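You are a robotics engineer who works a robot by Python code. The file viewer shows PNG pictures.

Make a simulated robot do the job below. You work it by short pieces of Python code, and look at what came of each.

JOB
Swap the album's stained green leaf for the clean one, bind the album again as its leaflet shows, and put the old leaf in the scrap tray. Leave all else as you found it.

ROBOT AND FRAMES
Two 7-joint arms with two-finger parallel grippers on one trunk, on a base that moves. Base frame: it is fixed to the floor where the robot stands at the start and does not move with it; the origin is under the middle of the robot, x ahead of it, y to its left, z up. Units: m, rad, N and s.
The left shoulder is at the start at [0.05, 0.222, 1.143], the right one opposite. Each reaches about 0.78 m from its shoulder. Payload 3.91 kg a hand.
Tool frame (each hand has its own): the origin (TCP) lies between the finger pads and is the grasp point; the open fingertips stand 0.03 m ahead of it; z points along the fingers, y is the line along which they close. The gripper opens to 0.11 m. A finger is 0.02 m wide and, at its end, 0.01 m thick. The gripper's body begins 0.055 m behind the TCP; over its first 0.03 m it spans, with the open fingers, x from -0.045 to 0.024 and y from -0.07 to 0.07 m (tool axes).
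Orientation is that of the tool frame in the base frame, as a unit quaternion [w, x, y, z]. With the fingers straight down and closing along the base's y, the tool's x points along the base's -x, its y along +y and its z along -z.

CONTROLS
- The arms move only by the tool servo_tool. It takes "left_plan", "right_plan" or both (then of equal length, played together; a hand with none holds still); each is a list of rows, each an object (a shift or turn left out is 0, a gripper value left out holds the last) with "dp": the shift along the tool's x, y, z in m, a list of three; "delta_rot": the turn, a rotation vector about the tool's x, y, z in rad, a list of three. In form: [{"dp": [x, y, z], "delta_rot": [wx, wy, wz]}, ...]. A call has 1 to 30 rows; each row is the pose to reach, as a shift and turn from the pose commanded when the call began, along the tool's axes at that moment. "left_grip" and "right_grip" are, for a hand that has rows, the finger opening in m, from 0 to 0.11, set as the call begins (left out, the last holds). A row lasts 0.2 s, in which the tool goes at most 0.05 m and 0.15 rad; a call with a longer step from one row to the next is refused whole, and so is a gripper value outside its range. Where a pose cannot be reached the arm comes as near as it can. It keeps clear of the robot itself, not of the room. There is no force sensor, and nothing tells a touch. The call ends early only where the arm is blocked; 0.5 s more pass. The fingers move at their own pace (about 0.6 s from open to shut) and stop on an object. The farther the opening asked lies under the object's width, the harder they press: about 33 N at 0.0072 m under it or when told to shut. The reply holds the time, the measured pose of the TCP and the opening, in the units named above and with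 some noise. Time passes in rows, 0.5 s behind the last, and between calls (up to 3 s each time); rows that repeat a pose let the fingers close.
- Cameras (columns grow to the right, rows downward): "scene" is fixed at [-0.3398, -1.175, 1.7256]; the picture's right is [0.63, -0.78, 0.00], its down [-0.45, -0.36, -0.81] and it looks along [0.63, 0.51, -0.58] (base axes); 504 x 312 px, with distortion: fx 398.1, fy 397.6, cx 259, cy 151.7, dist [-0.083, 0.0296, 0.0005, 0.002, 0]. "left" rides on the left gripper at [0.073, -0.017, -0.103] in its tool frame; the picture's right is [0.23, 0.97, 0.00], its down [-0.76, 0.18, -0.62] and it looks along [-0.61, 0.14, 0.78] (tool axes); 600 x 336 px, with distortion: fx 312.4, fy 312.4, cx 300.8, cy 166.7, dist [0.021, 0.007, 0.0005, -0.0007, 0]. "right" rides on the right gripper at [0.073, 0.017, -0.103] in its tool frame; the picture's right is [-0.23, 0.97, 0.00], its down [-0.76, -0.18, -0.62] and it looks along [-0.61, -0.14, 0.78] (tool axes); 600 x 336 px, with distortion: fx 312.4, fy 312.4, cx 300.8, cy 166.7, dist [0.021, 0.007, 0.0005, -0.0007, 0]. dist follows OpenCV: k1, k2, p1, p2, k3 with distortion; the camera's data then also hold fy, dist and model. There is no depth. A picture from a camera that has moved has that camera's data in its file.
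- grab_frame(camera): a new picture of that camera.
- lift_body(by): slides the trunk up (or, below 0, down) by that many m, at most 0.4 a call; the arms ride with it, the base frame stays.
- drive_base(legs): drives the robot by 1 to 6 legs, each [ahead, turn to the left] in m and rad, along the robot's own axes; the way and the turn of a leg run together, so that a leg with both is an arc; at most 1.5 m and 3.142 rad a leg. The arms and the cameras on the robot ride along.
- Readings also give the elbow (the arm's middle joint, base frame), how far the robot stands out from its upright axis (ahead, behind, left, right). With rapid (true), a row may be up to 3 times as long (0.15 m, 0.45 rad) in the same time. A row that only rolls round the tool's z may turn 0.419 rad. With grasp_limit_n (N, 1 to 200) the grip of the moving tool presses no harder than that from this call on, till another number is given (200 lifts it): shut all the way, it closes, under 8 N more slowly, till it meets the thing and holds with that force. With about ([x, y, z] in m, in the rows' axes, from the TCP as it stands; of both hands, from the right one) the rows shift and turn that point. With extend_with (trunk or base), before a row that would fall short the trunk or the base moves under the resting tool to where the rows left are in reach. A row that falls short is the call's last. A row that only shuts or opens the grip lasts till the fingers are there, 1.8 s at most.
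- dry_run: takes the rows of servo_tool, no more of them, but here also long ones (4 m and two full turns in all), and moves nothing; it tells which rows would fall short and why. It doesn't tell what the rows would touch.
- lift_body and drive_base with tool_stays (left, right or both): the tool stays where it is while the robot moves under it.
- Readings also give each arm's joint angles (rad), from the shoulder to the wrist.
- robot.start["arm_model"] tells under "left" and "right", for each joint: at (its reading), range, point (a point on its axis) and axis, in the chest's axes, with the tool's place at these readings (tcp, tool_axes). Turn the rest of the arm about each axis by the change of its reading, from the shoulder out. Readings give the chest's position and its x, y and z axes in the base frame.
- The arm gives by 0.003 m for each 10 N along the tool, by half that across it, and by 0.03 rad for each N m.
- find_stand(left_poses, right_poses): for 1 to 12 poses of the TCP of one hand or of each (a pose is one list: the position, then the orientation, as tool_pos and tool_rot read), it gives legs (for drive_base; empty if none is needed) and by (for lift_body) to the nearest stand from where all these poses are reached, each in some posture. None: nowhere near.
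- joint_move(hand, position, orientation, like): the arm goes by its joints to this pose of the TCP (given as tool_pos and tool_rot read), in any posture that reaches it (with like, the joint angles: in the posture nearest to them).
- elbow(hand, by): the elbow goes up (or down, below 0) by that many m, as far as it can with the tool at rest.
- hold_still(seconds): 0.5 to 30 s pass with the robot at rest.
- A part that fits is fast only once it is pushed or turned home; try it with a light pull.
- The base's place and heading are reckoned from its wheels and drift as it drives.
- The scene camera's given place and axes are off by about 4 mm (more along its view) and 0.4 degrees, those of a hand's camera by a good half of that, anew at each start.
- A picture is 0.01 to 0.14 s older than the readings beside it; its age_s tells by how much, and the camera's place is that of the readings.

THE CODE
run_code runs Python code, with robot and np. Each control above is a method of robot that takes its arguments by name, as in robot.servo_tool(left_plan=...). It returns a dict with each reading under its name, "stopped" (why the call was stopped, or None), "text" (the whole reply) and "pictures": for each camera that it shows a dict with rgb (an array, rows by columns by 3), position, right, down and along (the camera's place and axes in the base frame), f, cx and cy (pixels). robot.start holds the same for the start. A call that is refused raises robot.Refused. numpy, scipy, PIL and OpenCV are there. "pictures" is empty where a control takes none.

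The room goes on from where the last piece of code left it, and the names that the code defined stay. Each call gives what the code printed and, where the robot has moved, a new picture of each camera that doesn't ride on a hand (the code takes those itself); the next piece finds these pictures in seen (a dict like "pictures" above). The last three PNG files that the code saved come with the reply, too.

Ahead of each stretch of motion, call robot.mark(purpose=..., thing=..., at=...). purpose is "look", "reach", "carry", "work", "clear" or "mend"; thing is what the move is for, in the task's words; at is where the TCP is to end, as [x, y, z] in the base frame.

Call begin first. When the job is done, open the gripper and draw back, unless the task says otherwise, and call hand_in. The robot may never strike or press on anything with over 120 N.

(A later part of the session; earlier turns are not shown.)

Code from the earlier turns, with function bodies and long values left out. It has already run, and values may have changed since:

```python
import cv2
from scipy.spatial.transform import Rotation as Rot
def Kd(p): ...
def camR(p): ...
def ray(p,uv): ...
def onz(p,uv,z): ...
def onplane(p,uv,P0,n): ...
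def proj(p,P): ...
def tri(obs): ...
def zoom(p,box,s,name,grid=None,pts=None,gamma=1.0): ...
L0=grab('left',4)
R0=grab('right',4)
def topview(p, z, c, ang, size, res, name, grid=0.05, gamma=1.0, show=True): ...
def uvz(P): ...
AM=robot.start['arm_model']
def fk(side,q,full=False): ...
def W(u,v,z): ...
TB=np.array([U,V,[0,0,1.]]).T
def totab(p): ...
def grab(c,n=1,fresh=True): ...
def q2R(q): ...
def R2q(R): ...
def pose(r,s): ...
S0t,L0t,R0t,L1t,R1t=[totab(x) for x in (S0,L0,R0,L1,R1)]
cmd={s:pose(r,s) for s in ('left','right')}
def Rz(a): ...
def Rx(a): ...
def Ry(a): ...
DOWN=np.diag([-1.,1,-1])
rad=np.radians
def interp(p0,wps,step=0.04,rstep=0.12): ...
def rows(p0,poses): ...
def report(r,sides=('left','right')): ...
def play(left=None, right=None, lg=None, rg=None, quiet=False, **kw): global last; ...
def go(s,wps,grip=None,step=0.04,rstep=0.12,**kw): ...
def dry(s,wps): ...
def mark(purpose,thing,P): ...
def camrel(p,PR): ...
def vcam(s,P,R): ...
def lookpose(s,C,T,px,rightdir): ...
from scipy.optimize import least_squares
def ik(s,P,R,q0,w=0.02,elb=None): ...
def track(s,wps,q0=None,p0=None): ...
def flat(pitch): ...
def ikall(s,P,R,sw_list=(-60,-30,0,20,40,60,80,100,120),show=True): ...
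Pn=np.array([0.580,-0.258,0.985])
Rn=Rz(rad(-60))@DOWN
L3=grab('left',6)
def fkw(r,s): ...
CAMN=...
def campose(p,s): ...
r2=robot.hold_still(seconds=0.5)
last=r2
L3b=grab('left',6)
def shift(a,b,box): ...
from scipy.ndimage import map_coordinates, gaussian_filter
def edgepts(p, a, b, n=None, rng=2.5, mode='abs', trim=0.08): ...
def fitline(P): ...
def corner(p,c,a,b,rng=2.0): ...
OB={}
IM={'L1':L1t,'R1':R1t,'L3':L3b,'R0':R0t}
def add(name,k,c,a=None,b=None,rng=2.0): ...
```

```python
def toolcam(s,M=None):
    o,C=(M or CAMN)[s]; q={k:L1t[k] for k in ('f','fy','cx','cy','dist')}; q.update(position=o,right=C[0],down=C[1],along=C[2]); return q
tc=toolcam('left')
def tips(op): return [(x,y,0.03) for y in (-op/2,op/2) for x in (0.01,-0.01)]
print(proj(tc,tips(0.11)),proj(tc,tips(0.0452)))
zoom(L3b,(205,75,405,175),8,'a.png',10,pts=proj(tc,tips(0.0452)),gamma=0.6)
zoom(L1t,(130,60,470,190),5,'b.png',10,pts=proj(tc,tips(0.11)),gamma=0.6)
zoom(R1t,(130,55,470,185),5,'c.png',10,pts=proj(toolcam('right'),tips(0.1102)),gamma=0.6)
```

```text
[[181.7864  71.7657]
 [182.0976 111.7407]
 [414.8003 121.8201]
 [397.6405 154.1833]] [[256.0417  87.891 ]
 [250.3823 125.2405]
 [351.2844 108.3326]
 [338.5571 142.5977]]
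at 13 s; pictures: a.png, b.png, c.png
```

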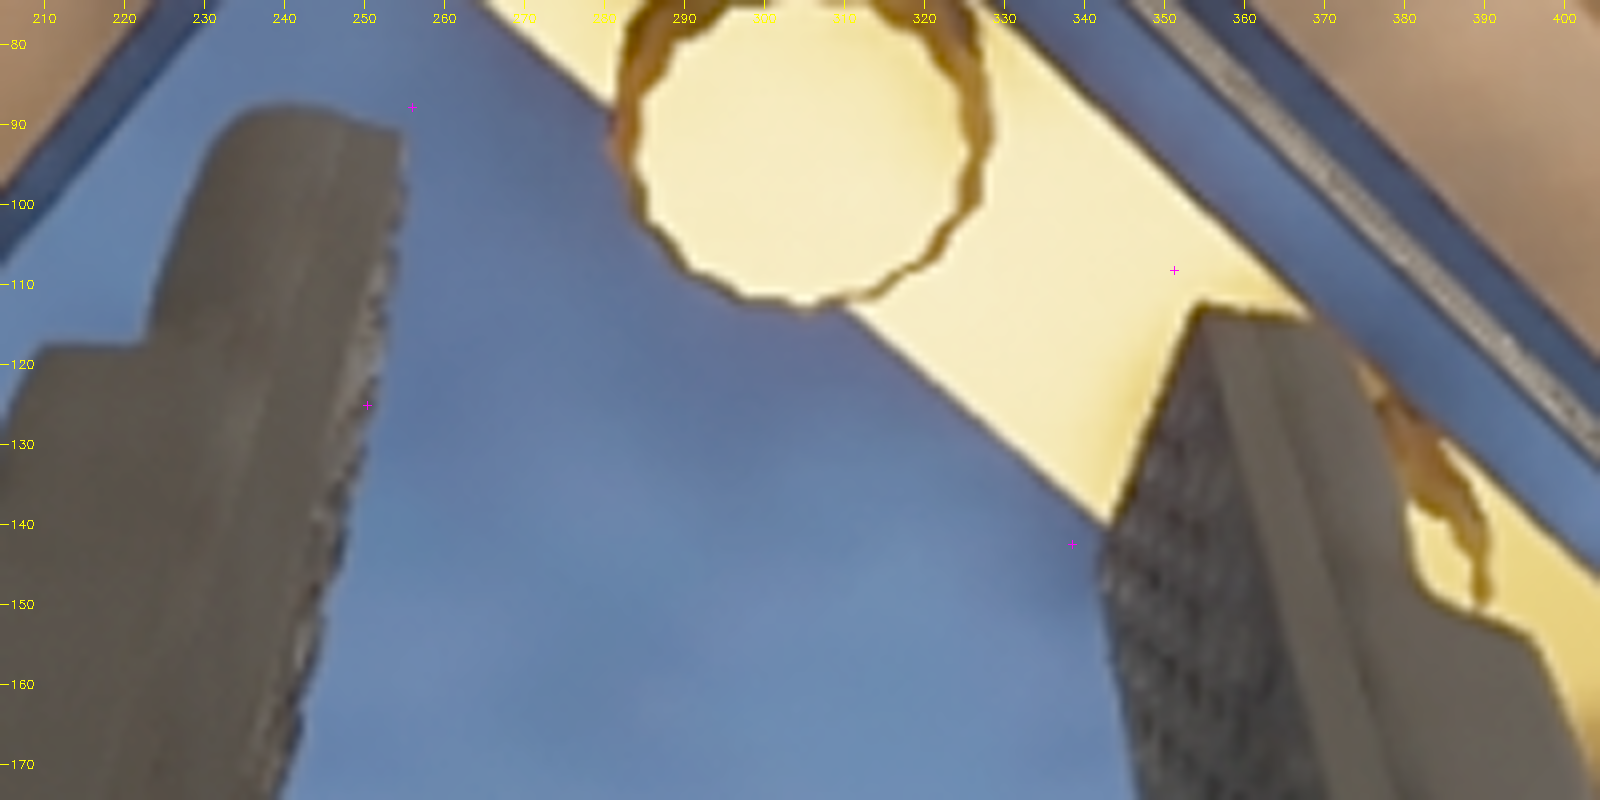

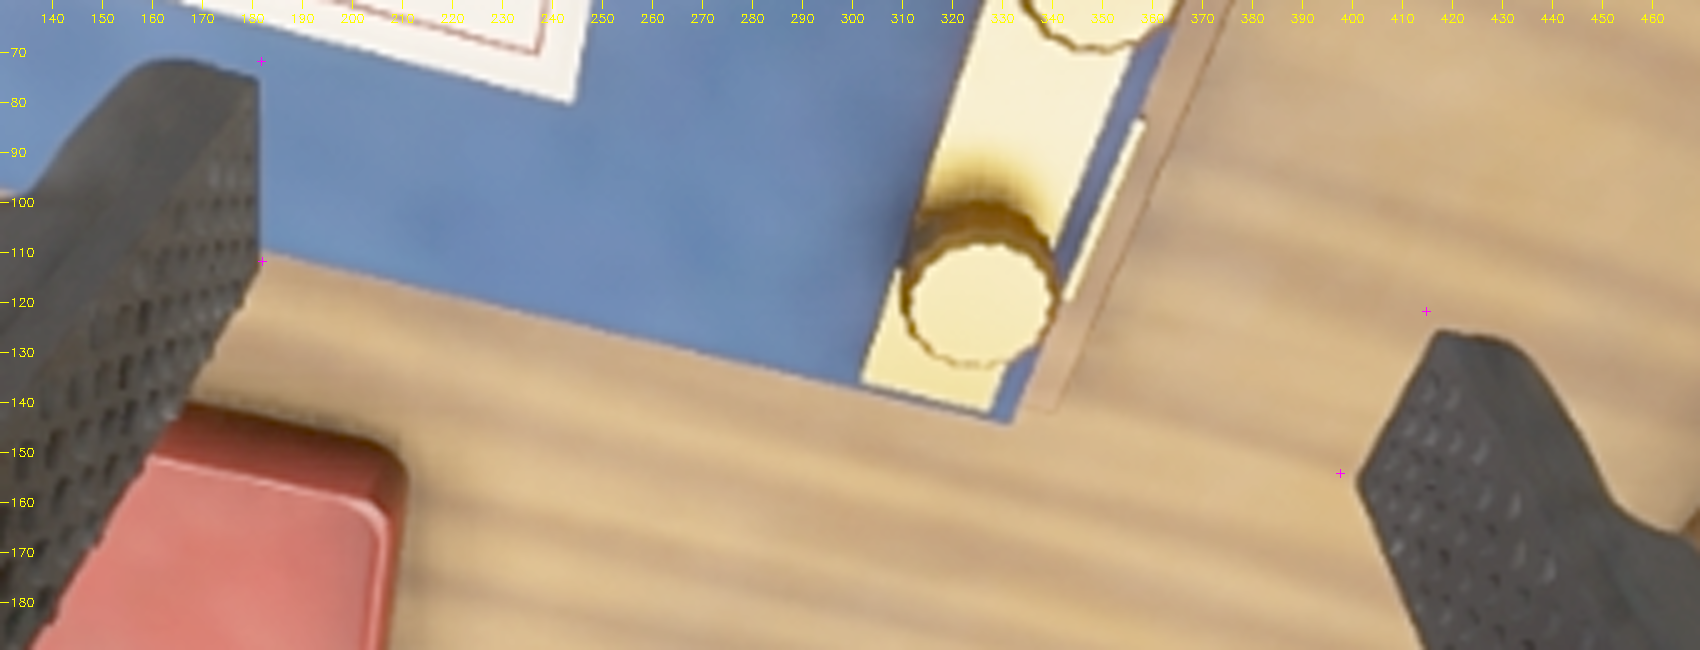

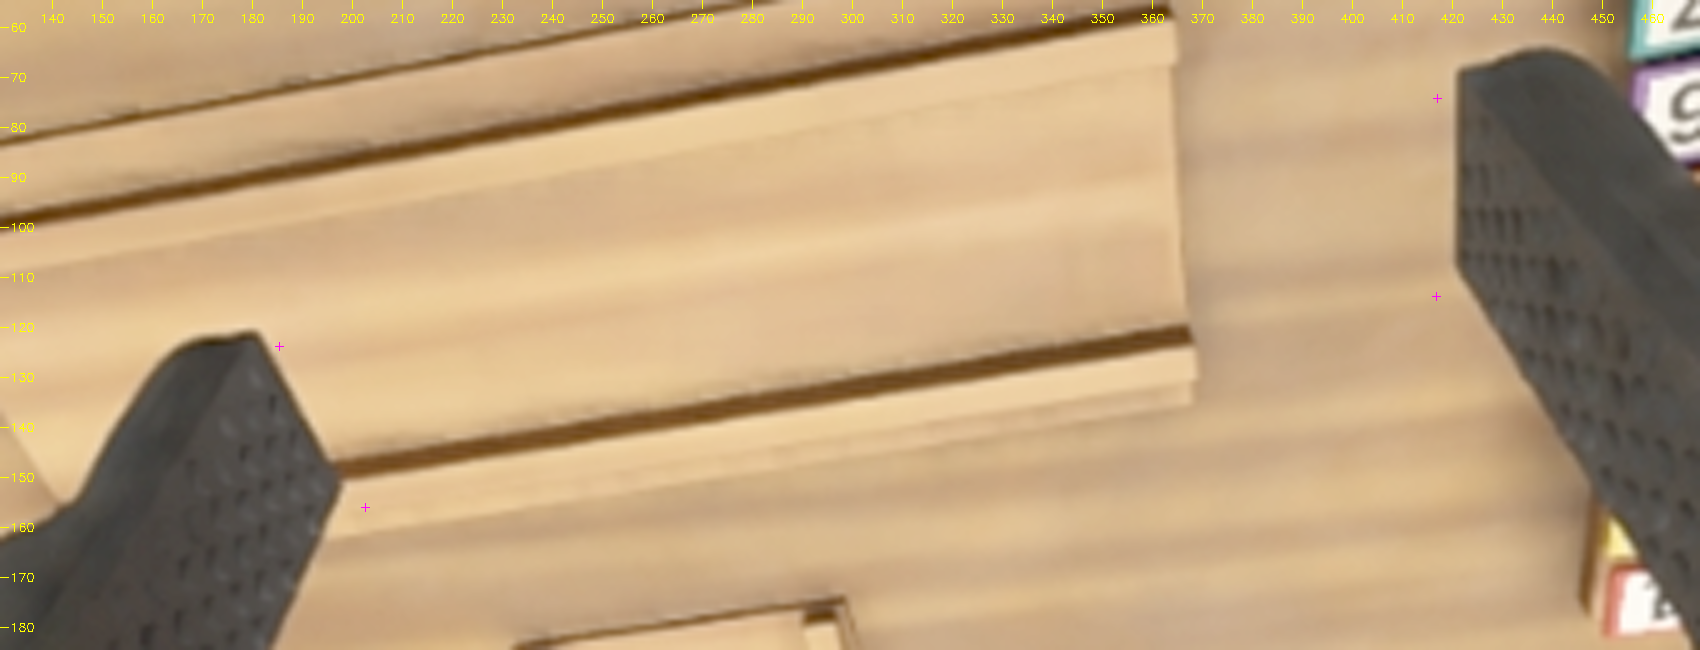

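```python
FT=[('left',0.11,1,-1,(181.2,75.2)),('left',0.11,-1,-1,(181.4,113.2)),('left',0.11,1,1,(417.2,125.6)),('left',0.11,-1,1,(400.8,155.6)),
    ('left',0.045,1,-1,(254.6,91.0)),('left',0.045,1,1,(354.0,112.2)),('left',0.045,-1,1,(341.5,145.0)),
    ('right',0.11,1,1,(421.0,69.0)),('right',0.11,-1,1,(420.8,107.3)),('right',0.11,1,-1,(181.2,120.6)),('right',0.11,-1,-1,(198.3,150.8))]
MC={'left':np.zeros(6),'right':np.zeros(6)}
def mount(s,m=None):
    m=MC[s] if m is None else m; o,C=CAMN[s]; return o+m[:3],C@Rot.from_rotvec(m[3:]).as_matrix().T
def cal(p,m=None,dp=None):
    s=p['cam']; P,R=campose(p,s)
    if dp is not None: P=P+dp[:3]; R=Rot.from_rotvec(dp[3:]).as_matrix()@R
    o,C=mount(s,m); Cw=C@R.T; q=dict(p); q.update(position=P+R@o,right=Cw[0],down=Cw[1],along=Cw[2]); q['tcp']=P;q['R']=R; return q
def nutc(p,c,r):
    # centre of the bright top face: ellipse through its edge
    im=p['rgb'].astype(float).sum(2); pts=[]
    for a in np.linspace(0,2*np.pi,72,endpoint=False):
        d=np.array([np.cos(a),np.sin(a)]); ss=np.arange(r*0.75,r*1.2,0.1); xy=np.array(c)+ss[:,None]*d
        f=map_coordinates(im,[xy[:,1],xy[:,0]],order=1); g=f[:-10]-f[10:]; i=np.argmax(g); pts.append(np.array(c)+ss[i+5]*d)
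    pts=np.array(pts,np.float32); e=cv2.fitEllipse(pts); return np.array(e[0]),e[1],pts
for k,nme,c,rr in (('L3','n1',(304.7,93),20.5),('L1','n2',(351,52.8),16.5),('L1','n3',(326,120.5),13.5)):
    c,ax,_=nutc(IM[k],c,rr); print(k,nme,c,ax); add(nme,k,c)
add('n3','L3',(422.5,195.3))
del OB['cov_far_l']
PL={'cov':['lab_far_l','lab_far_r','lab_near_l','lab_near_r','cov_far_r'],'bar':['bar_far_r','bar_far_l','bar_near_l','bar_near_r'],'nut':['n1','n2','n3']}
def BA(extra=None,sp=0.0004,sr=0.0007,verbose=True):
    global PT,DP,FG
    names=list(OB); keys=sorted({k for o in OB.values() for k in o})
    X0=[]
    for n in names:
        o=OB[n]
        X0.append(PT[n] if n in PT else (tri([(cal(IM[k]),uv) for k,uv in o.items()])[0] if len(o)>1 else [onz(cal(IM[k]),uv,0.912) for k,uv in o.items()][0]))
    x0=np.r_[MC['left'],MC['right'],0.0095,0.001,0.03,np.zeros(6*len(keys)),np.ravel(X0)]
    def un(x): return {'left':x[:6],'right':x[6:12]},x[12:15],dict(zip(keys,x[15:15+6*len(keys)].reshape(-1,6))),dict(zip(names,x[15+6*len(keys):].reshape(-1,3)))
    def f(x,show=False):
        M,fg,dp,X=un(x); res=[]
        for s in M: res+=[M[s][:3]/0.0018,M[s][3:]/0.003]
        res.append([(fg[0]-0.0095)/0.001,(fg[1]-0.001)/0.001,(fg[2]-0.03)/0.0005])
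        tcs={s:toolcam(s,{s:mount(s,M[s])}) for s in M}
        for s,op,sx,sy,uv in FT:
            e=proj(tcs[s],[sx*fg[0],sy*(op/2+fg[1]),fg[2]])[0]-uv; res.append(e/0.5)
            if show: print('tip',s,e.round(2),end=' ')
        for k in keys:
            c=cal(IM[k],M[IM[k]['cam']],dp[k]); res+=[dp[k][:3]/sp,dp[k][3:]/sr]
            ns=[n for n in names if k in OB[n]]; e=proj(c,[X[n] for n in ns])-np.array([OB[n][k] for n in ns]); res.append(e.ravel()/0.35)
            if show: print('\n',k,'n',len(ns),'rms px',np.sqrt((e**2).mean()).round(2),'max',np.abs(e).max().round(2),ns[np.abs(e).max(1).argmax()],'dp mm',(dp[k][:3]*1000).round(2),np.degrees(dp[k][3:]).round(3),end='')
        for g,ns in PL.items():
            z=np.array([X[n][2] for n in ns if n in X]); 
            if len(z): res.append((z-z.mean())/0.00015)
        if extra: res.append(extra(X))
        return np.concatenate([np.ravel(q) for q in res])
    o=least_squares(f,x0,x_scale=0.001,loss='soft_l1',f_scale=2.0); M,FG,DP,PT=un(o.x); MC.update(M)
    if verbose:
        f(o.x,True); print(); cov=np.linalg.pinv(o.jac.T@o.jac); sd=np.sqrt(np.diag(cov))
        print('mount mm/deg',{s:((M[s][:3]*1000).round(2),np.degrees(M[s][3:]).round(2)) for s in M},'sd',(sd[:12]*1000).round(2),'finger',FG)
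        for n,sdv in zip(names,sd[15+6*len(keys):].reshape(-1,3)): print(n,PT[n],(sdv*1000).round(1))
PT={}
def ex1(X):
    a=X['lab_far_l']-X['lab_near_l'];b=X['lab_far_r']-X['lab_near_r'];c=X['lab_far_l']-X['lab_far_r']
    return np.r_[(a-b)/0.0002,(a@c)/np.linalg.norm(c)/0.0002,(X['bar_far_l']-X['bar_far_r']-X['bar_near_l']+X['bar_near_r'])/0.0002,(X['bar_far_l'][2]-X['lab_far_l'][2]-0.0025)/0.001]
BA(ex1)
```

```text
L3 n1 [304.7398  93.2056] (37.61956787109375, 40.98467254638672)
n1 L3 [304.74  93.21] [0. 0.]
L1 n2 [351.1102  52.6871] (30.56036949157715, 33.68553924560547)
n2 L1 [351.11  52.69] [0. 0.]
L1 n3 [325.7379 120.4548] (24.110309600830078, 27.53278160095215)
n3 L1 [325.74 120.45] [0. 0.]
n3 L3 [422.5 195.3] [0. 0.]
tip left [-0.25  0.02] tip left [-0.08 -0.44] tip left [-0.09  0.03] tip left [-0.07  0.34] tip left [0.24 0.16] tip left [0.02 0.12] tip left [ 0.31 -0.61] tip right [ 0.05 -0.05] tip right [-0.2   0.28] tip right [ 0.23 -0.46] tip right [-0.09  0.56] 
 L1 n 8 rms px 0.08 max 0.2 n3 dp mm [0.21 0.03 0.22] [-0.002 -0.006  0.006]
 L3 n 6 rms px 0.08 max 0.2 lab_near_l dp mm [ 0.03 -0.1  -0.11] [-0.001  0.002 -0.001]
 R1 n 2 rms px 0.11 max 0.21 lab_near_r dp mm [-0.24  0.07 -0.11] [-0.002  0.01   0.011]
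mount mm/deg {'left': (array([ 1.34, -0.65, -0.1 ]), array([ 0.07, -0.04,  0.01])), 'right': (array([-3.05, -0.53,  0.26]), array([ 0.03,  0.1 , -0.14]))} sd [0.53 0.43 0.72 2.32 2.7  1.89 0.47 0.48 0.7  2.51 2.58 2.  ] finger [0.0095 0.0013 0.03  ]
lab_far_l [ 0.6849 -0.3278  0.9095] [0.6 0.4 1. ]
lab_far_r [ 0.6861 -0.4446  0.9095] [0.7 0.7 1. ]
lab_near_l [ 0.6286 -0.3284  0.9095] [0.5 0.4 1. ]
cov_far_r [ 0.7267 -0.4878  0.9095] [0.9 1.  1. ]
bar_far_r [ 0.7215 -0.2695  0.912 ] [1.  0.6 1.4]
bar_far_l [ 0.7213 -0.2453  0.912 ] [1.  0.6 1.4]
bar_near_l [ 0.5511 -0.2472  0.912 ] [0.5 0.5 1.4]
bar_near_r [ 0.5513 -0.2713  0.912 ] [0.5 0.6 1.4]
lab_near_r [ 0.6298 -0.4452  0.9095] [0.6 0.7 1. ]
cov_near_r [ 0.547  -0.4937  0.9135] [0.6 0.7 0.4]
n1 [ 0.5798 -0.2586  0.9281] [0.5 0.4 1.1]
n2 [ 0.6359 -0.2581  0.9281] [0.6 0.5 1.1]
n3 [ 0.6922 -0.2576  0.9281] [0.8 0.4 1. ]
at 13 s; pictures: none, as the robot has not moved
```

```python
cur={}
def look(s,n=4,key=None):
    p=grab(s,n); cur[s]=campose(p,s)
    if key: IM[key]=p
    return p
def status(s):
    P,R=cur[s]; print(s,'true',P,'true-cmd mm',((P-cmd[s][0])*1000).round(1),'deg',np.degrees(Rot.from_matrix(R@cmd[s][1].T).as_rotvec()).round(2),'true-reading',((P-pose(last,s)[0])*1000).round(1))
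look('left',1); status('left')
tg=np.array([0.5798,-0.2586,0.9455])
off=cur['left'][0]-cmd['left'][0]
go('left',[(tg-off*0.5,Rn)],step=0.015)
p=look('left',6,'L4'); status('left')
zoom(p,(150,0,500,240),4,'a.png',10,pts=proj(cal(p),[PT['n1'],PT['n2'],PT['n3'],PT['bar_near_l'],PT['bar_near_r']]))
```

```text
left true [ 0.5794 -0.2611  0.9832] true-cmd mm [-0.6 -3.1 -1.8] deg [-0.04 -0.09  0.3 ] true-reading [ 0.9  0.6 -1.6]
left t 14.4 P [ 0.5804 -0.2593  0.9444] err mm [ 0.3 -2.3 -2. ] rot err deg [-0.04 -0.11  0.38] open 0.0452 q [ 1.73  0.35 -1.77  1.88 -1.47  1.39 -2.73] stopped None
left true [ 0.5815 -0.2586  0.945 ] true-cmd mm [ 1.4 -1.6 -1.4] deg [-0.05 -0.11  0.3 ] true-reading [1.1 0.7 0.6]
at 14 s; pictures: scene, a.png
```

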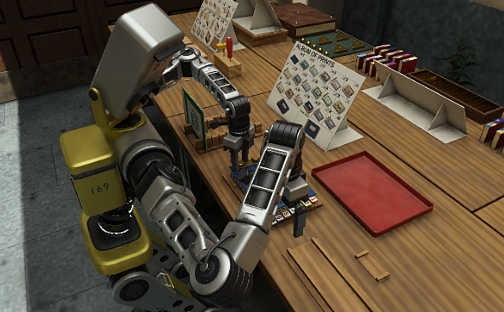

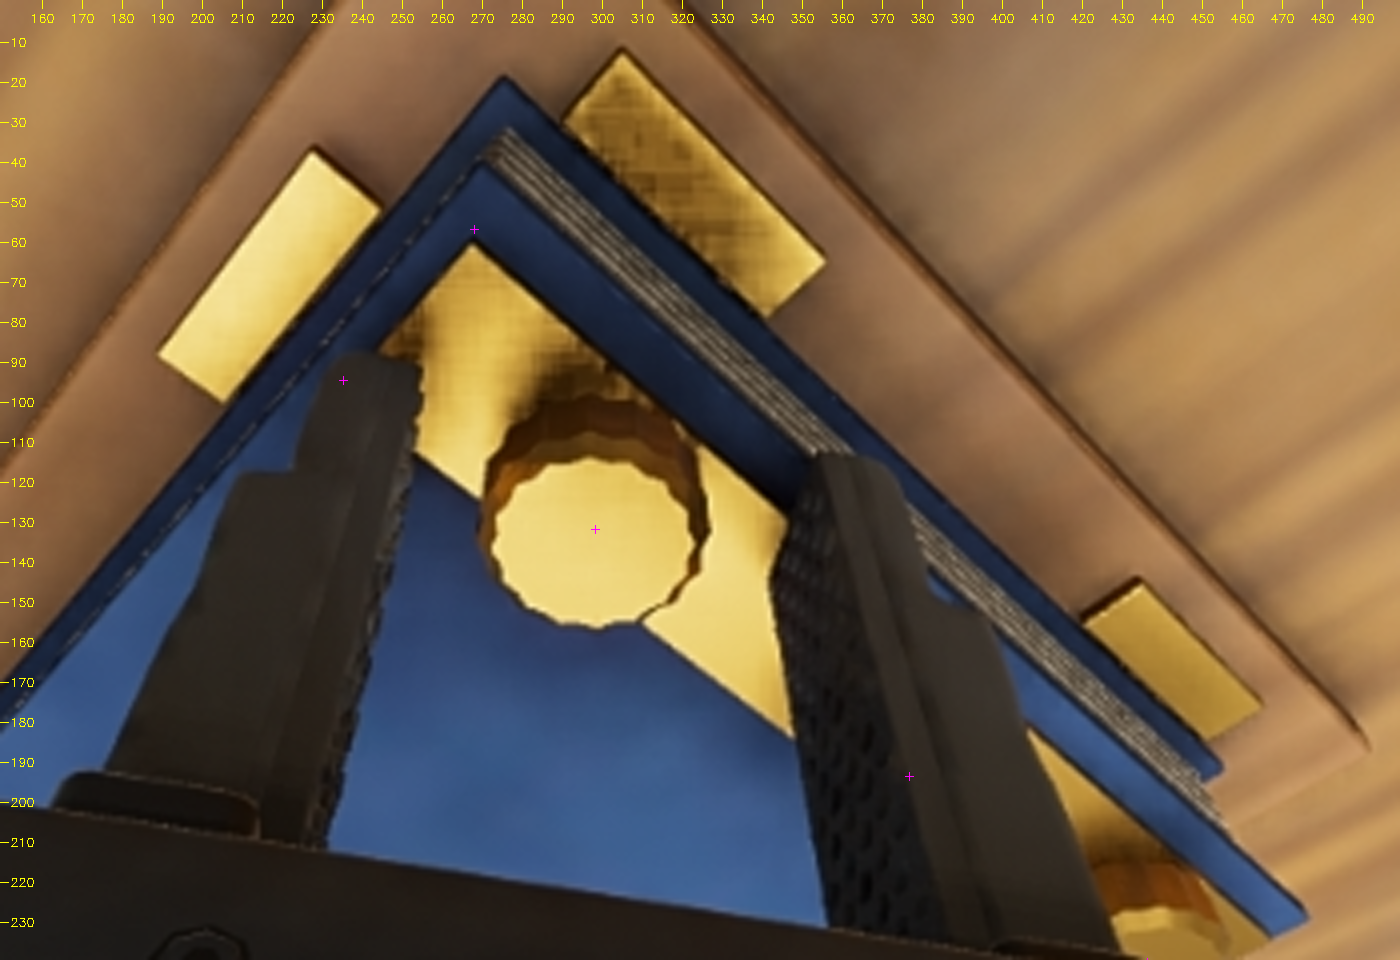

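```python
# stops: A = near edge (left one), B = spine near, C = spine far
add('A_ol','L3',(244.3,15.3),(211,60),(258,28)); add('A_or','L3',(209.7,61.3),(243,17),(223,72))
add('B_of','L3',(353.3,40),(316,1),(341.5,52)); add('C_of','L3',(450.3,143.3),(423,114),(439,151)); add('C_on','L3',(422.7,113.5),(450,143),(411,123.5))
add('A_ol','L4',(227.7,37),(190,87),(244,52)); add('A_or','L4',(189,88.3),(227,38),(204,99.5))
add('B_of','L4',(355.7,65),(306,13),(341,78.5)); add('B_on','L4',(304.8,12.3),(355,64),(291,29)); add('C_of','L4',(464.7,176),(435,145),(452,184)); add('C_on','L4',(434.5,144.5),(464,175),(421.5,155.5))
add('bar_near_l','L4',(267,60.3),(245,86),(298,89))
c,ax,_=nutc(IM['L4'],(297.7,135),23.5); add('n1','L4',c)
PL['stop']=['A_ol','A_or','B_of','B_on','C_of','C_on']
for n in PL['stop']:
    k=list(OB[n])[0]; PT[n]=onz(cal(IM[k]),OB[n][k],0.877)
BA(ex1,sp=0.001,sr=0.001)
for k in ('L1','L3','L4'): print(k,cal(IM[k],dp=DP[k])['tcp'],campose(IM[k],'left')[0])
```

```text
A_ol L3 [244.06  15.55] [-0.2  0.2]
A_or L3 [209.55  61.31] [-0.2  0. ]
B_of L3 [353.43  39.97] [ 0.1 -0. ]
C_of L3 [450.38 143.47] [0.1 0.2]
C_on L3 [422.75 114.26] [0.  0.8]
A_ol L4 [227.48  37.39] [-0.2  0.4]
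A_or L4 [188.95  88.32] [-0.1  0. ]
B_of L4 [356.25  64.87] [ 0.5 -0.1]
B_on L4 [304.91  12.95] [0.1 0.7]
C_of L4 [465.01 176.29] [0.3 0.3]
C_on L4 [434.7 145.6] [0.2 1.1]
bar_near_l L4 [267.54  60.57] [0.5 0.3]
n1 L4 [297.67 135.17] [0. 0.]
tip left [-0.24  0.08] tip left [-0.07 -0.36] tip left [-0.12  0.01] tip left [-0.09  0.34] tip left [0.19 0.18] tip left [0.05 0.12] tip left [ 0.34 -0.58] tip right [ 0.03 -0.14] tip right [-0.22  0.18] tip right [ 0.22 -0.38] tip right [-0.05  0.6 ] 
 L1 n 8 rms px 0.06 max 0.12 n3 dp mm [ 0.41 -0.17  0.72] [-0.005 -0.004  0.005]
 L3 n 11 rms px 0.06 max 0.14 B_of dp mm [ 0.46 -0.68  0.11] [ 0.001 -0.003 -0.009]
 L4 n 8 rms px 0.05 max 0.12 B_of dp mm [-0.22  0.51 -0.6 ] [-0.004  0.004  0.009]
 R1 n 2 rms px 0.04 max 0.08 lab_near_r dp mm [-0.66  0.32 -0.21] [0.001 0.008 0.01 ]
mount mm/deg {'left': (array([ 1.33, -0.67, -0.24]), array([0.06, 0.  , 0.03])), 'right': (array([-2.78, -0.49,  0.3 ]), array([ 0.02, -0.  , -0.1 ]))} sd [0.53 0.45 0.76 2.44 2.8  1.92 0.49 0.5  0.72 2.62 2.7  2.05] finger [0.0095 0.0013 0.03  ]
lab_far_l [ 0.6849 -0.3281  0.9103] [1.  0.7 1.2]
lab_far_r [ 0.686  -0.4447  0.9102] [1.  1.  1.2]
lab_near_l [ 0.6286 -0.3286  0.9103] [0.8 0.7 1.2]
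cov_far_r [ 0.7266 -0.4879  0.9103] [1.2 1.3 1.2]
bar_far_r [ 0.7213 -0.2697  0.9129] [1.3 0.8 1.5]
bar_far_l [ 0.7212 -0.2456  0.9129] [1.3 0.8 1.5]
bar_near_l [ 0.5515 -0.2476  0.9129] [0.7 0.7 1.5]
bar_near_r [ 0.5516 -0.2716  0.9129] [0.7 0.8 1.5]
lab_near_r [ 0.6296 -0.4452  0.9103] [0.9 1.  1.2]
cov_near_r [ 0.5579 -0.479   0.8872] [0.8 1.1 0.6]
n1 [ 0.58   -0.2589  0.9289] [0.7 0.7 1.3]
n2 [ 0.6359 -0.2584  0.9289] [0.8 0.7 1.3]
n3 [ 0.692  -0.258   0.9289] [1.1 0.7 1.3]
A_ol [ 0.5349 -0.2654  0.8751] [0.7 1.  2.6]
A_or [ 0.5351 -0.3046  0.8751] [0.7 1.4 2.6]
B_of [ 0.5954 -0.2283  0.8751] [1.  0.7 2.6]
C_of [ 0.7147 -0.2277  0.8751] [2.4 0.8 2.6]
C_on [ 0.6753 -0.2279  0.8751] [1.9 0.8 2.6]
B_on [ 0.5563 -0.2288  0.8751] [0.8 0.8 2.6]
L1 [ 0.6478 -0.2914  1.0466] [ 0.6474 -0.2912  1.0459]
L3 [ 0.5799 -0.2618  0.9833] [ 0.5794 -0.2611  0.9832]
L4 [ 0.5812 -0.2581  0.9444] [ 0.5815 -0.2586  0.945 ]
at 14 s; pictures: none, as the robot has not moved
```

```python
def roll(s,a,step=0.40,grip=None,quiet=False,**kw):
    # a>0: counter-clockwise seen from above (fingers down)
    global last
    n=int(np.ceil(abs(a)/step)); rws=[{'dp':[0,0,0],'delta_rot':[0,0,float(-a*i/n)]} for i in range(1,n+1)]
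    args={s+'_plan':rws}; args.update(kw)
    if grip is not None: args[s+'_grip']=grip
    r=robot.servo_tool(**args); last=r
    cmd[s]=(cmd[s][0],cmd[s][1]@Rz(-a))
    if r['stopped']:
        print('STOPPED',r['text']); report(r,[s]); cmd[s]=pose(r,s); raise RuntimeError('stopped')
    if not quiet: report(r,[s])
    return r
def nudge(s,d,grip=None,n=1,dR=None,**kw):
    P,R=cmd[s]; return go(s,[(P+np.array(d,float),R if dR is None else dR@R)],grip=grip,step=max(1e-6,np.linalg.norm(d)/n+1e-9),**kw)
mark('work','near binding nut',(0.58,-0.2589,0.9455))
P=cmd['left'][0]+np.array([-0.0012,-0.0008,0.001])
play(left=[(P,Rn)]*3,lg=0.0)
p=look('left',4,'L5'); status('left')
roll('left',2.9)
p2=look('left',4,'L6'); status('left')
zoom(p,(0,0,600,240),3,'a.png',20); zoom(p2,(0,0,600,240),3,'b.png',20)
```

```text
left t 15.5 P [ 0.5796 -0.2591  0.9462] err mm [ 0.7 -1.3 -1.2] rot err deg [ 0.11 -0.04  0.22] open 0.0251 q [ 1.74  0.35 -1.77  1.88 -1.47  1.39 -2.73] stopped None
left true [ 0.5797 -0.257   0.9449] true-cmd mm [ 0.8  0.9 -2.5] deg [0.12 0.04 0.34] true-reading [ 0.1  2.1 -1.3]
left t 17.5 P [ 0.5809 -0.2602  0.946 ] err mm [ 2.1 -2.3 -1.4] rot err deg [-0.41 -0.06 -0.05] open 0.0251 q [ 1.87  0.32 -1.91  1.88 -1.37  1.25  0.14] stopped None
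left true [ 0.5815 -0.2582  0.9448] true-cmd mm [ 2.6 -0.3 -2.6] deg [-0.45 -0.1  -0.  ] true-reading [ 0.6  2.  -1.2]
at 18 s; pictures: scene, a.png, b.png
```

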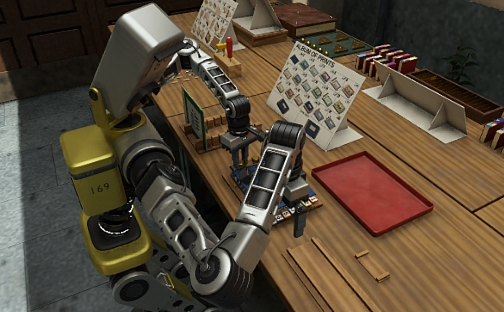

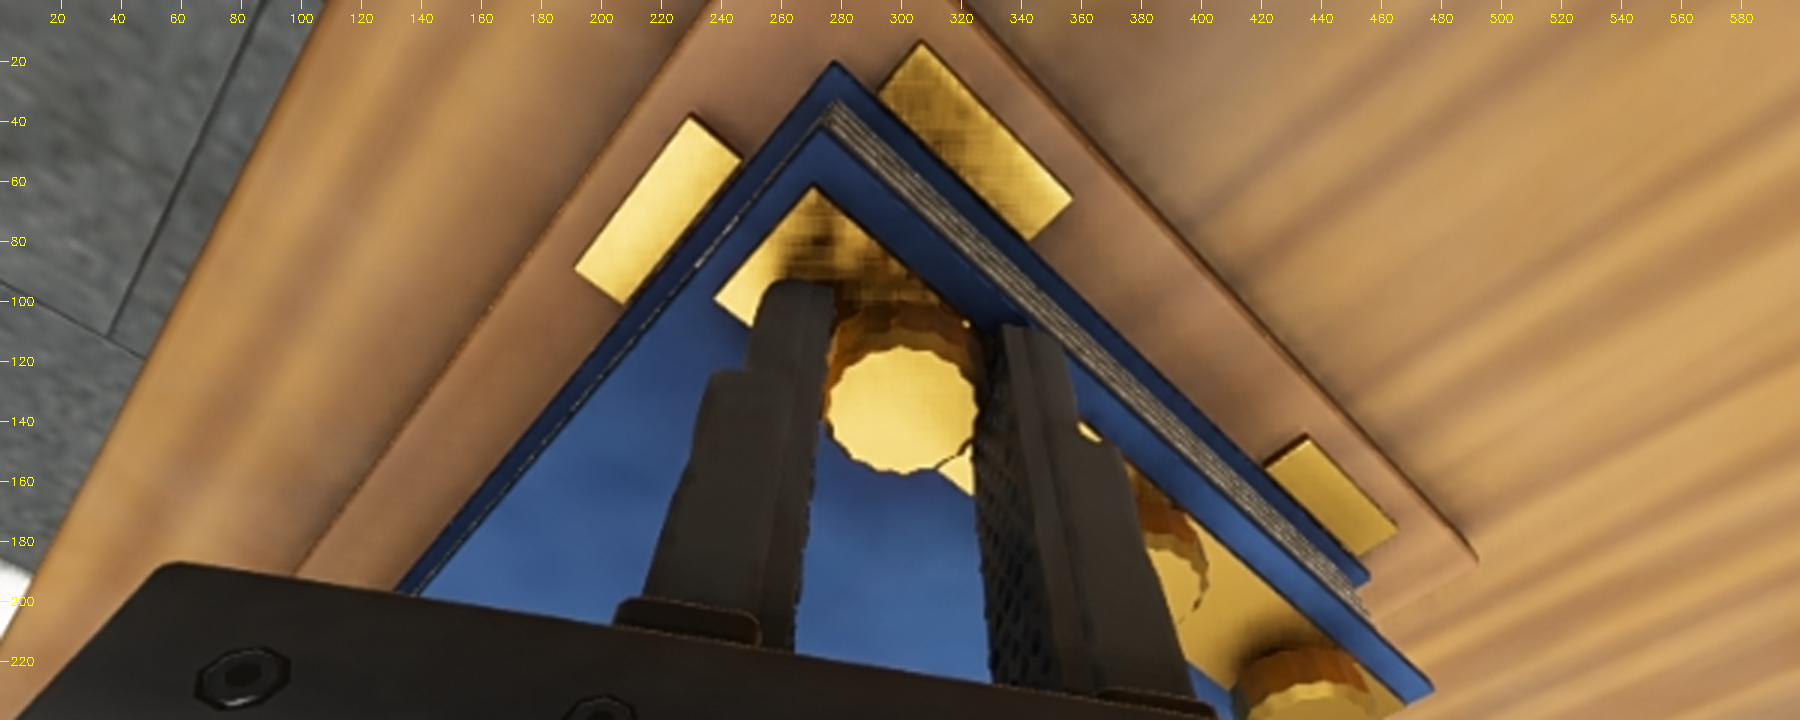

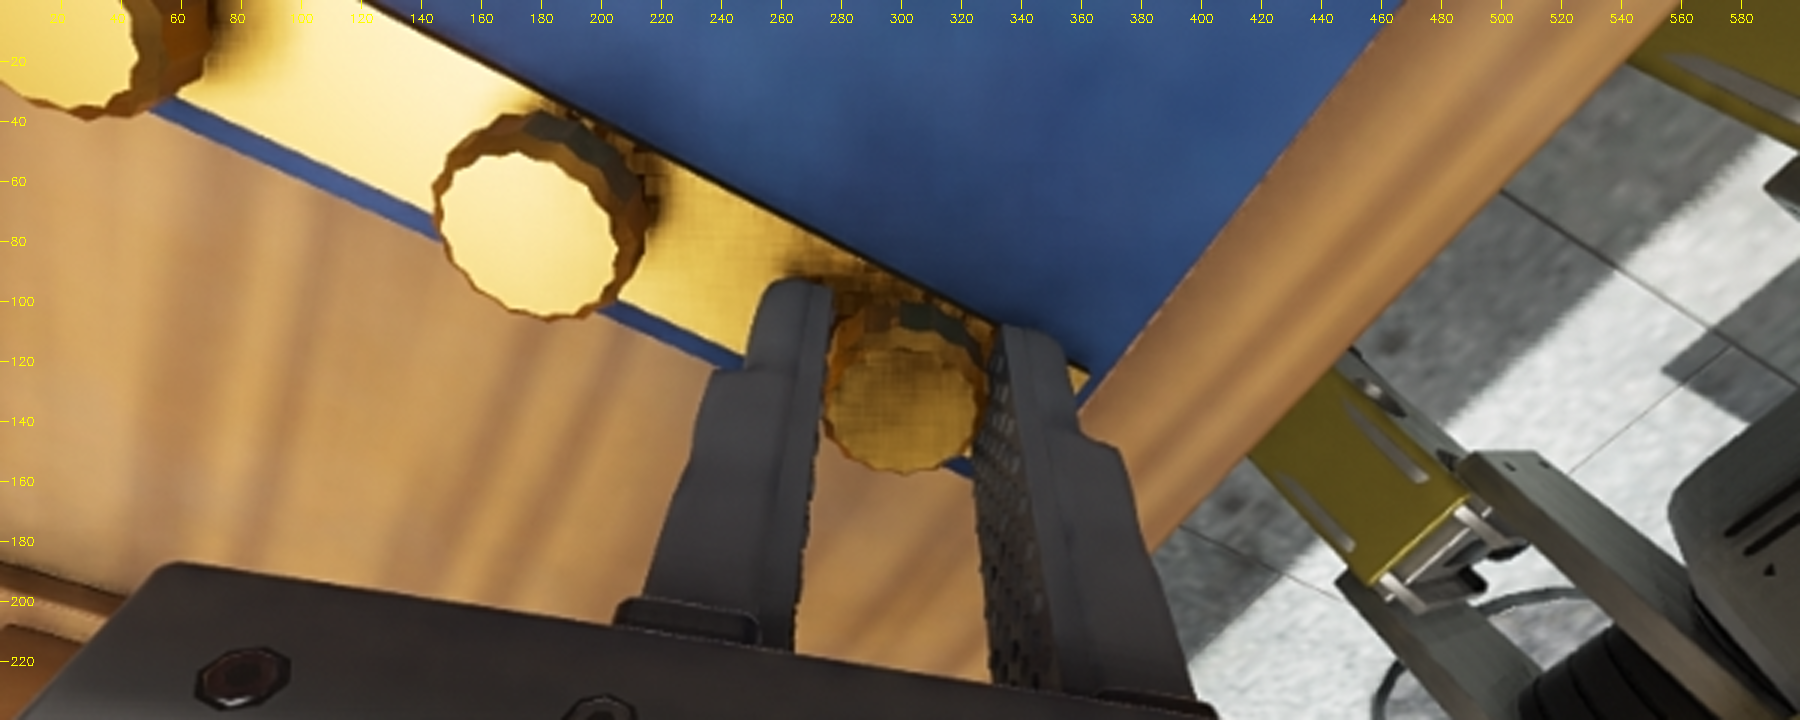

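```python
roll('left',2.7)
p=look('left',4,'L7'); status('left')
nudge('left',(0,0,0.005),n=2)
p2=look('left',4,'L8'); status('left')
zoom(p,(100,0,500,240),4,'a.png',20); zoom(p2,(100,0,500,240),4,'b.png',20)
```

```text
left t 19.5 P [ 0.5793 -0.2573  0.9465] err mm [ 0.4  0.5 -0.9] rot err deg [ 0.18 -0.14  0.14] open 0.0251 q [ 2.06  0.23 -2.12  1.88 -1.2   1.06  2.79] stopped None
left true [ 0.5802 -0.2572  0.9466] true-cmd mm [ 1.3  0.7 -0.8] deg [ 0.12 -0.17  0.2 ] true-reading [0.9 0.1 0.1]
left t 20.1 P [ 0.5797 -0.259   0.9508] err mm [ 0.8 -1.1 -1.6] rot err deg [0.16 0.02 0.04] open 0.0251 q [ 2.06  0.23 -2.11  1.88 -1.19  1.07  2.78] stopped None
left true [ 0.5799 -0.258   0.9489] true-cmd mm [ 1.1 -0.2 -3.5] deg [0.23 0.09 0.11] true-reading [ 0.3  1.  -1.9]
at 20 s; pictures: scene, a.png, b.png
```

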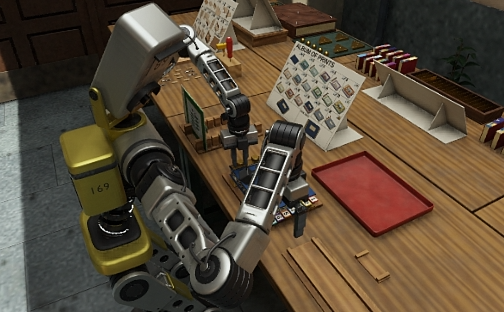

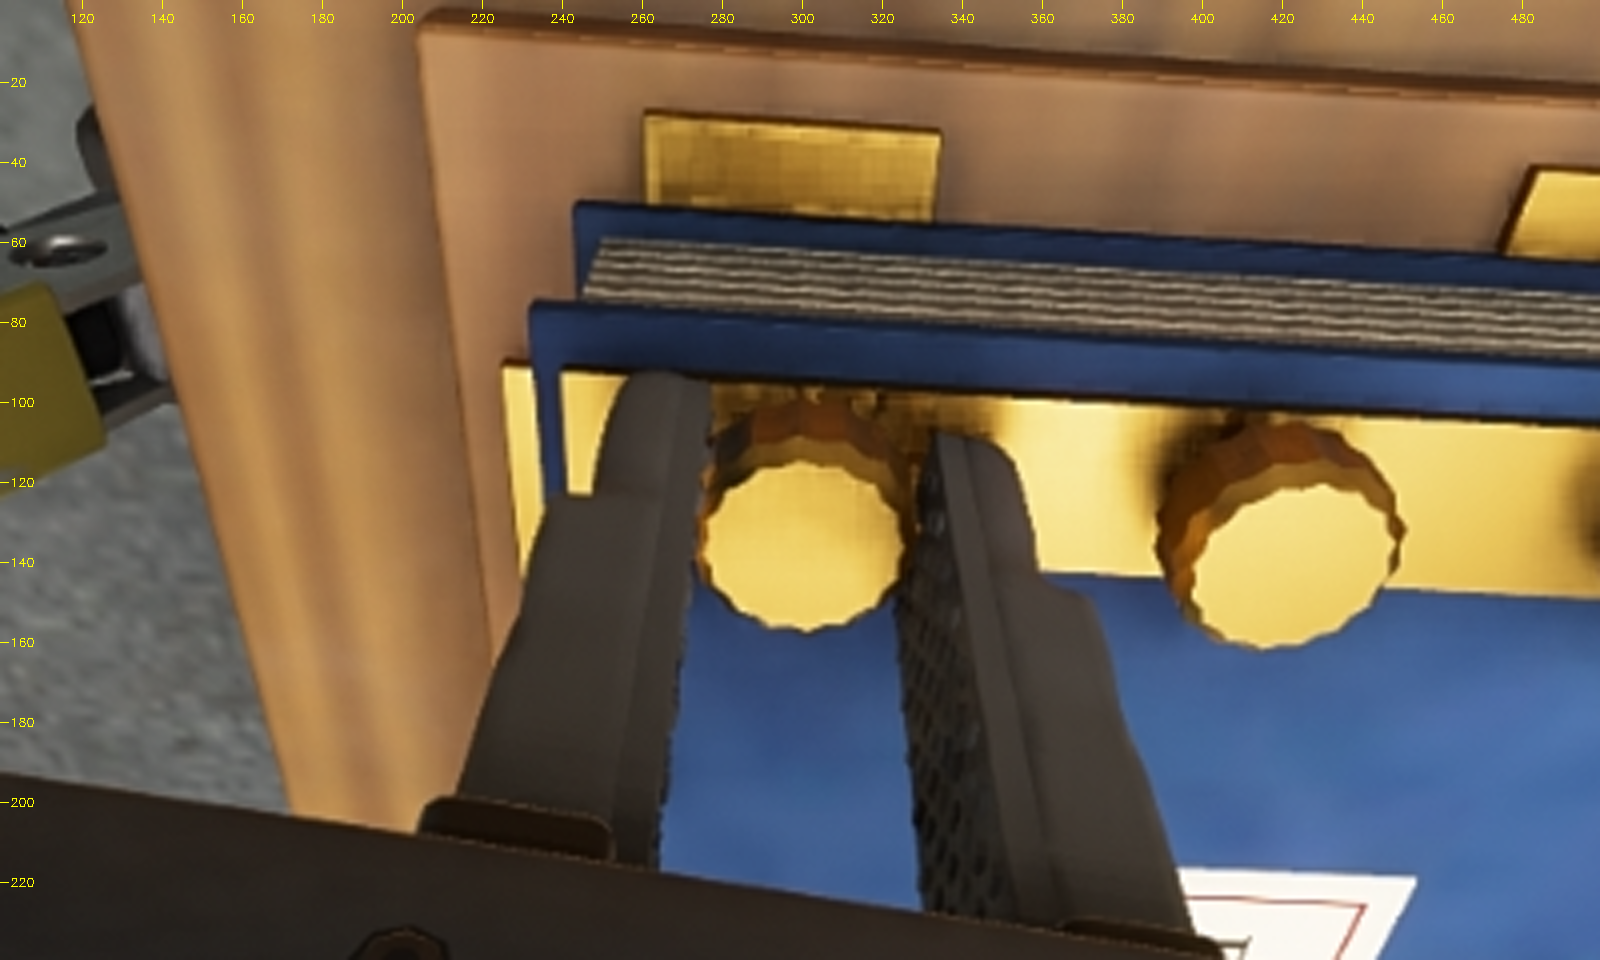

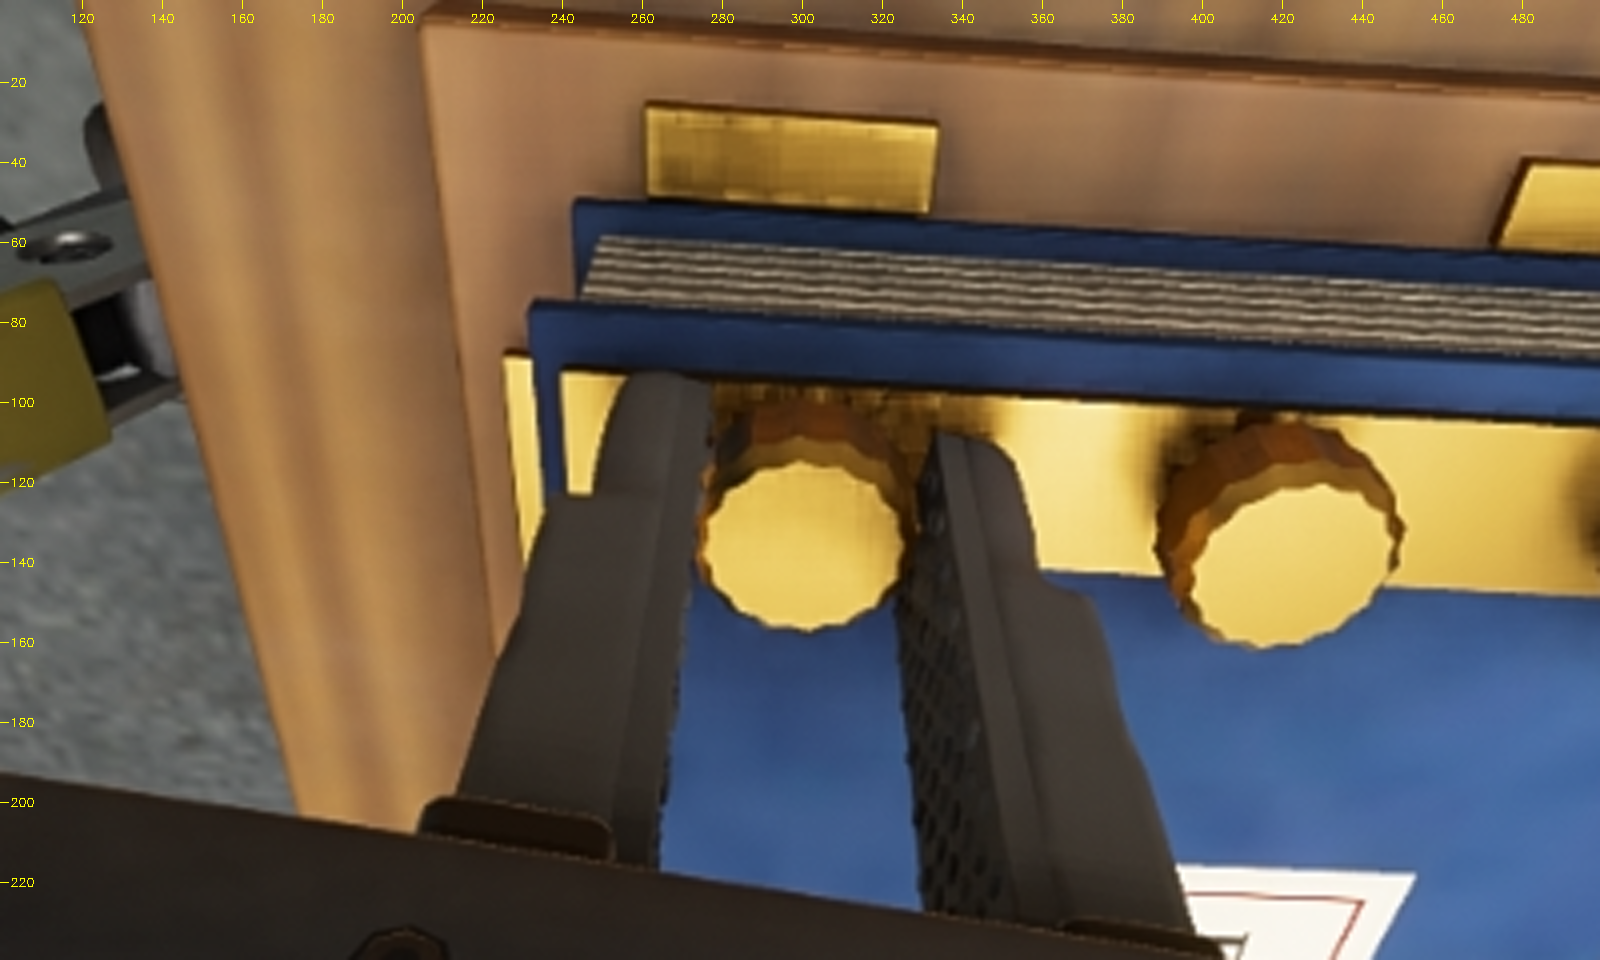

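```python
nudge('left',(0,0,-0.005),n=2)
p=look('left',4,'L9'); status('left')
print(shift(IM['L7'],p,(250,20,345,45)),shift(IM['L7'],p,(350,60,480,170)))
play(left=[cmd['left']],lg=0.036)
roll('left',-5.6,step=0.415)
p2=look('left',4,'L10'); status('left')
zoom(p,(100,0,500,240),4,'a.png',20); zoom(p2,(100,0,500,240),4,'b.png',20)
```

```text
left t 20.8 P [ 0.5794 -0.258   0.946 ] err mm [ 0.5 -0.2 -1.4] rot err deg [-0.05 -0.25  0.04] open 0.0251 q [ 2.06  0.23 -2.12  1.89 -1.2   1.05  2.79] stopped None
left true [ 0.5783 -0.258   0.9458] true-cmd mm [-0.5 -0.2 -1.6] deg [ 0.03 -0.13  0.04] true-reading [-1.   0.  -0.2]
(array([ 0.0408, -0.2966], dtype=float32), 0.924931661096164) (array([-0.1072, -0.2017], dtype=float32), 0.9935998866805819)
left t 22.2 P [ 0.5791 -0.2578  0.9463] err mm [ 0.2  0.  -1.1] rot err deg [ 0.11 -0.23  0.04] open 0.0359 q [ 2.06  0.23 -2.12  1.89 -1.2   1.06  2.79] stopped None
left t 25.4 P [ 0.5789 -0.2582  0.9465] err mm [ 0.  -0.4 -0.9] rot err deg [-0.25 -0.04  0.06] open 0.0359 q [ 1.74  0.35 -1.77  1.88 -1.47  1.39 -2.73] stopped None
left true [ 0.5805 -0.2586  0.9468] true-cmd mm [ 1.7 -0.8 -0.6] deg [-0.16 -0.14  0.03] true-reading [ 1.6 -0.4  0.3]
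at 25 s; pictures: scene, a.png, b.png
```

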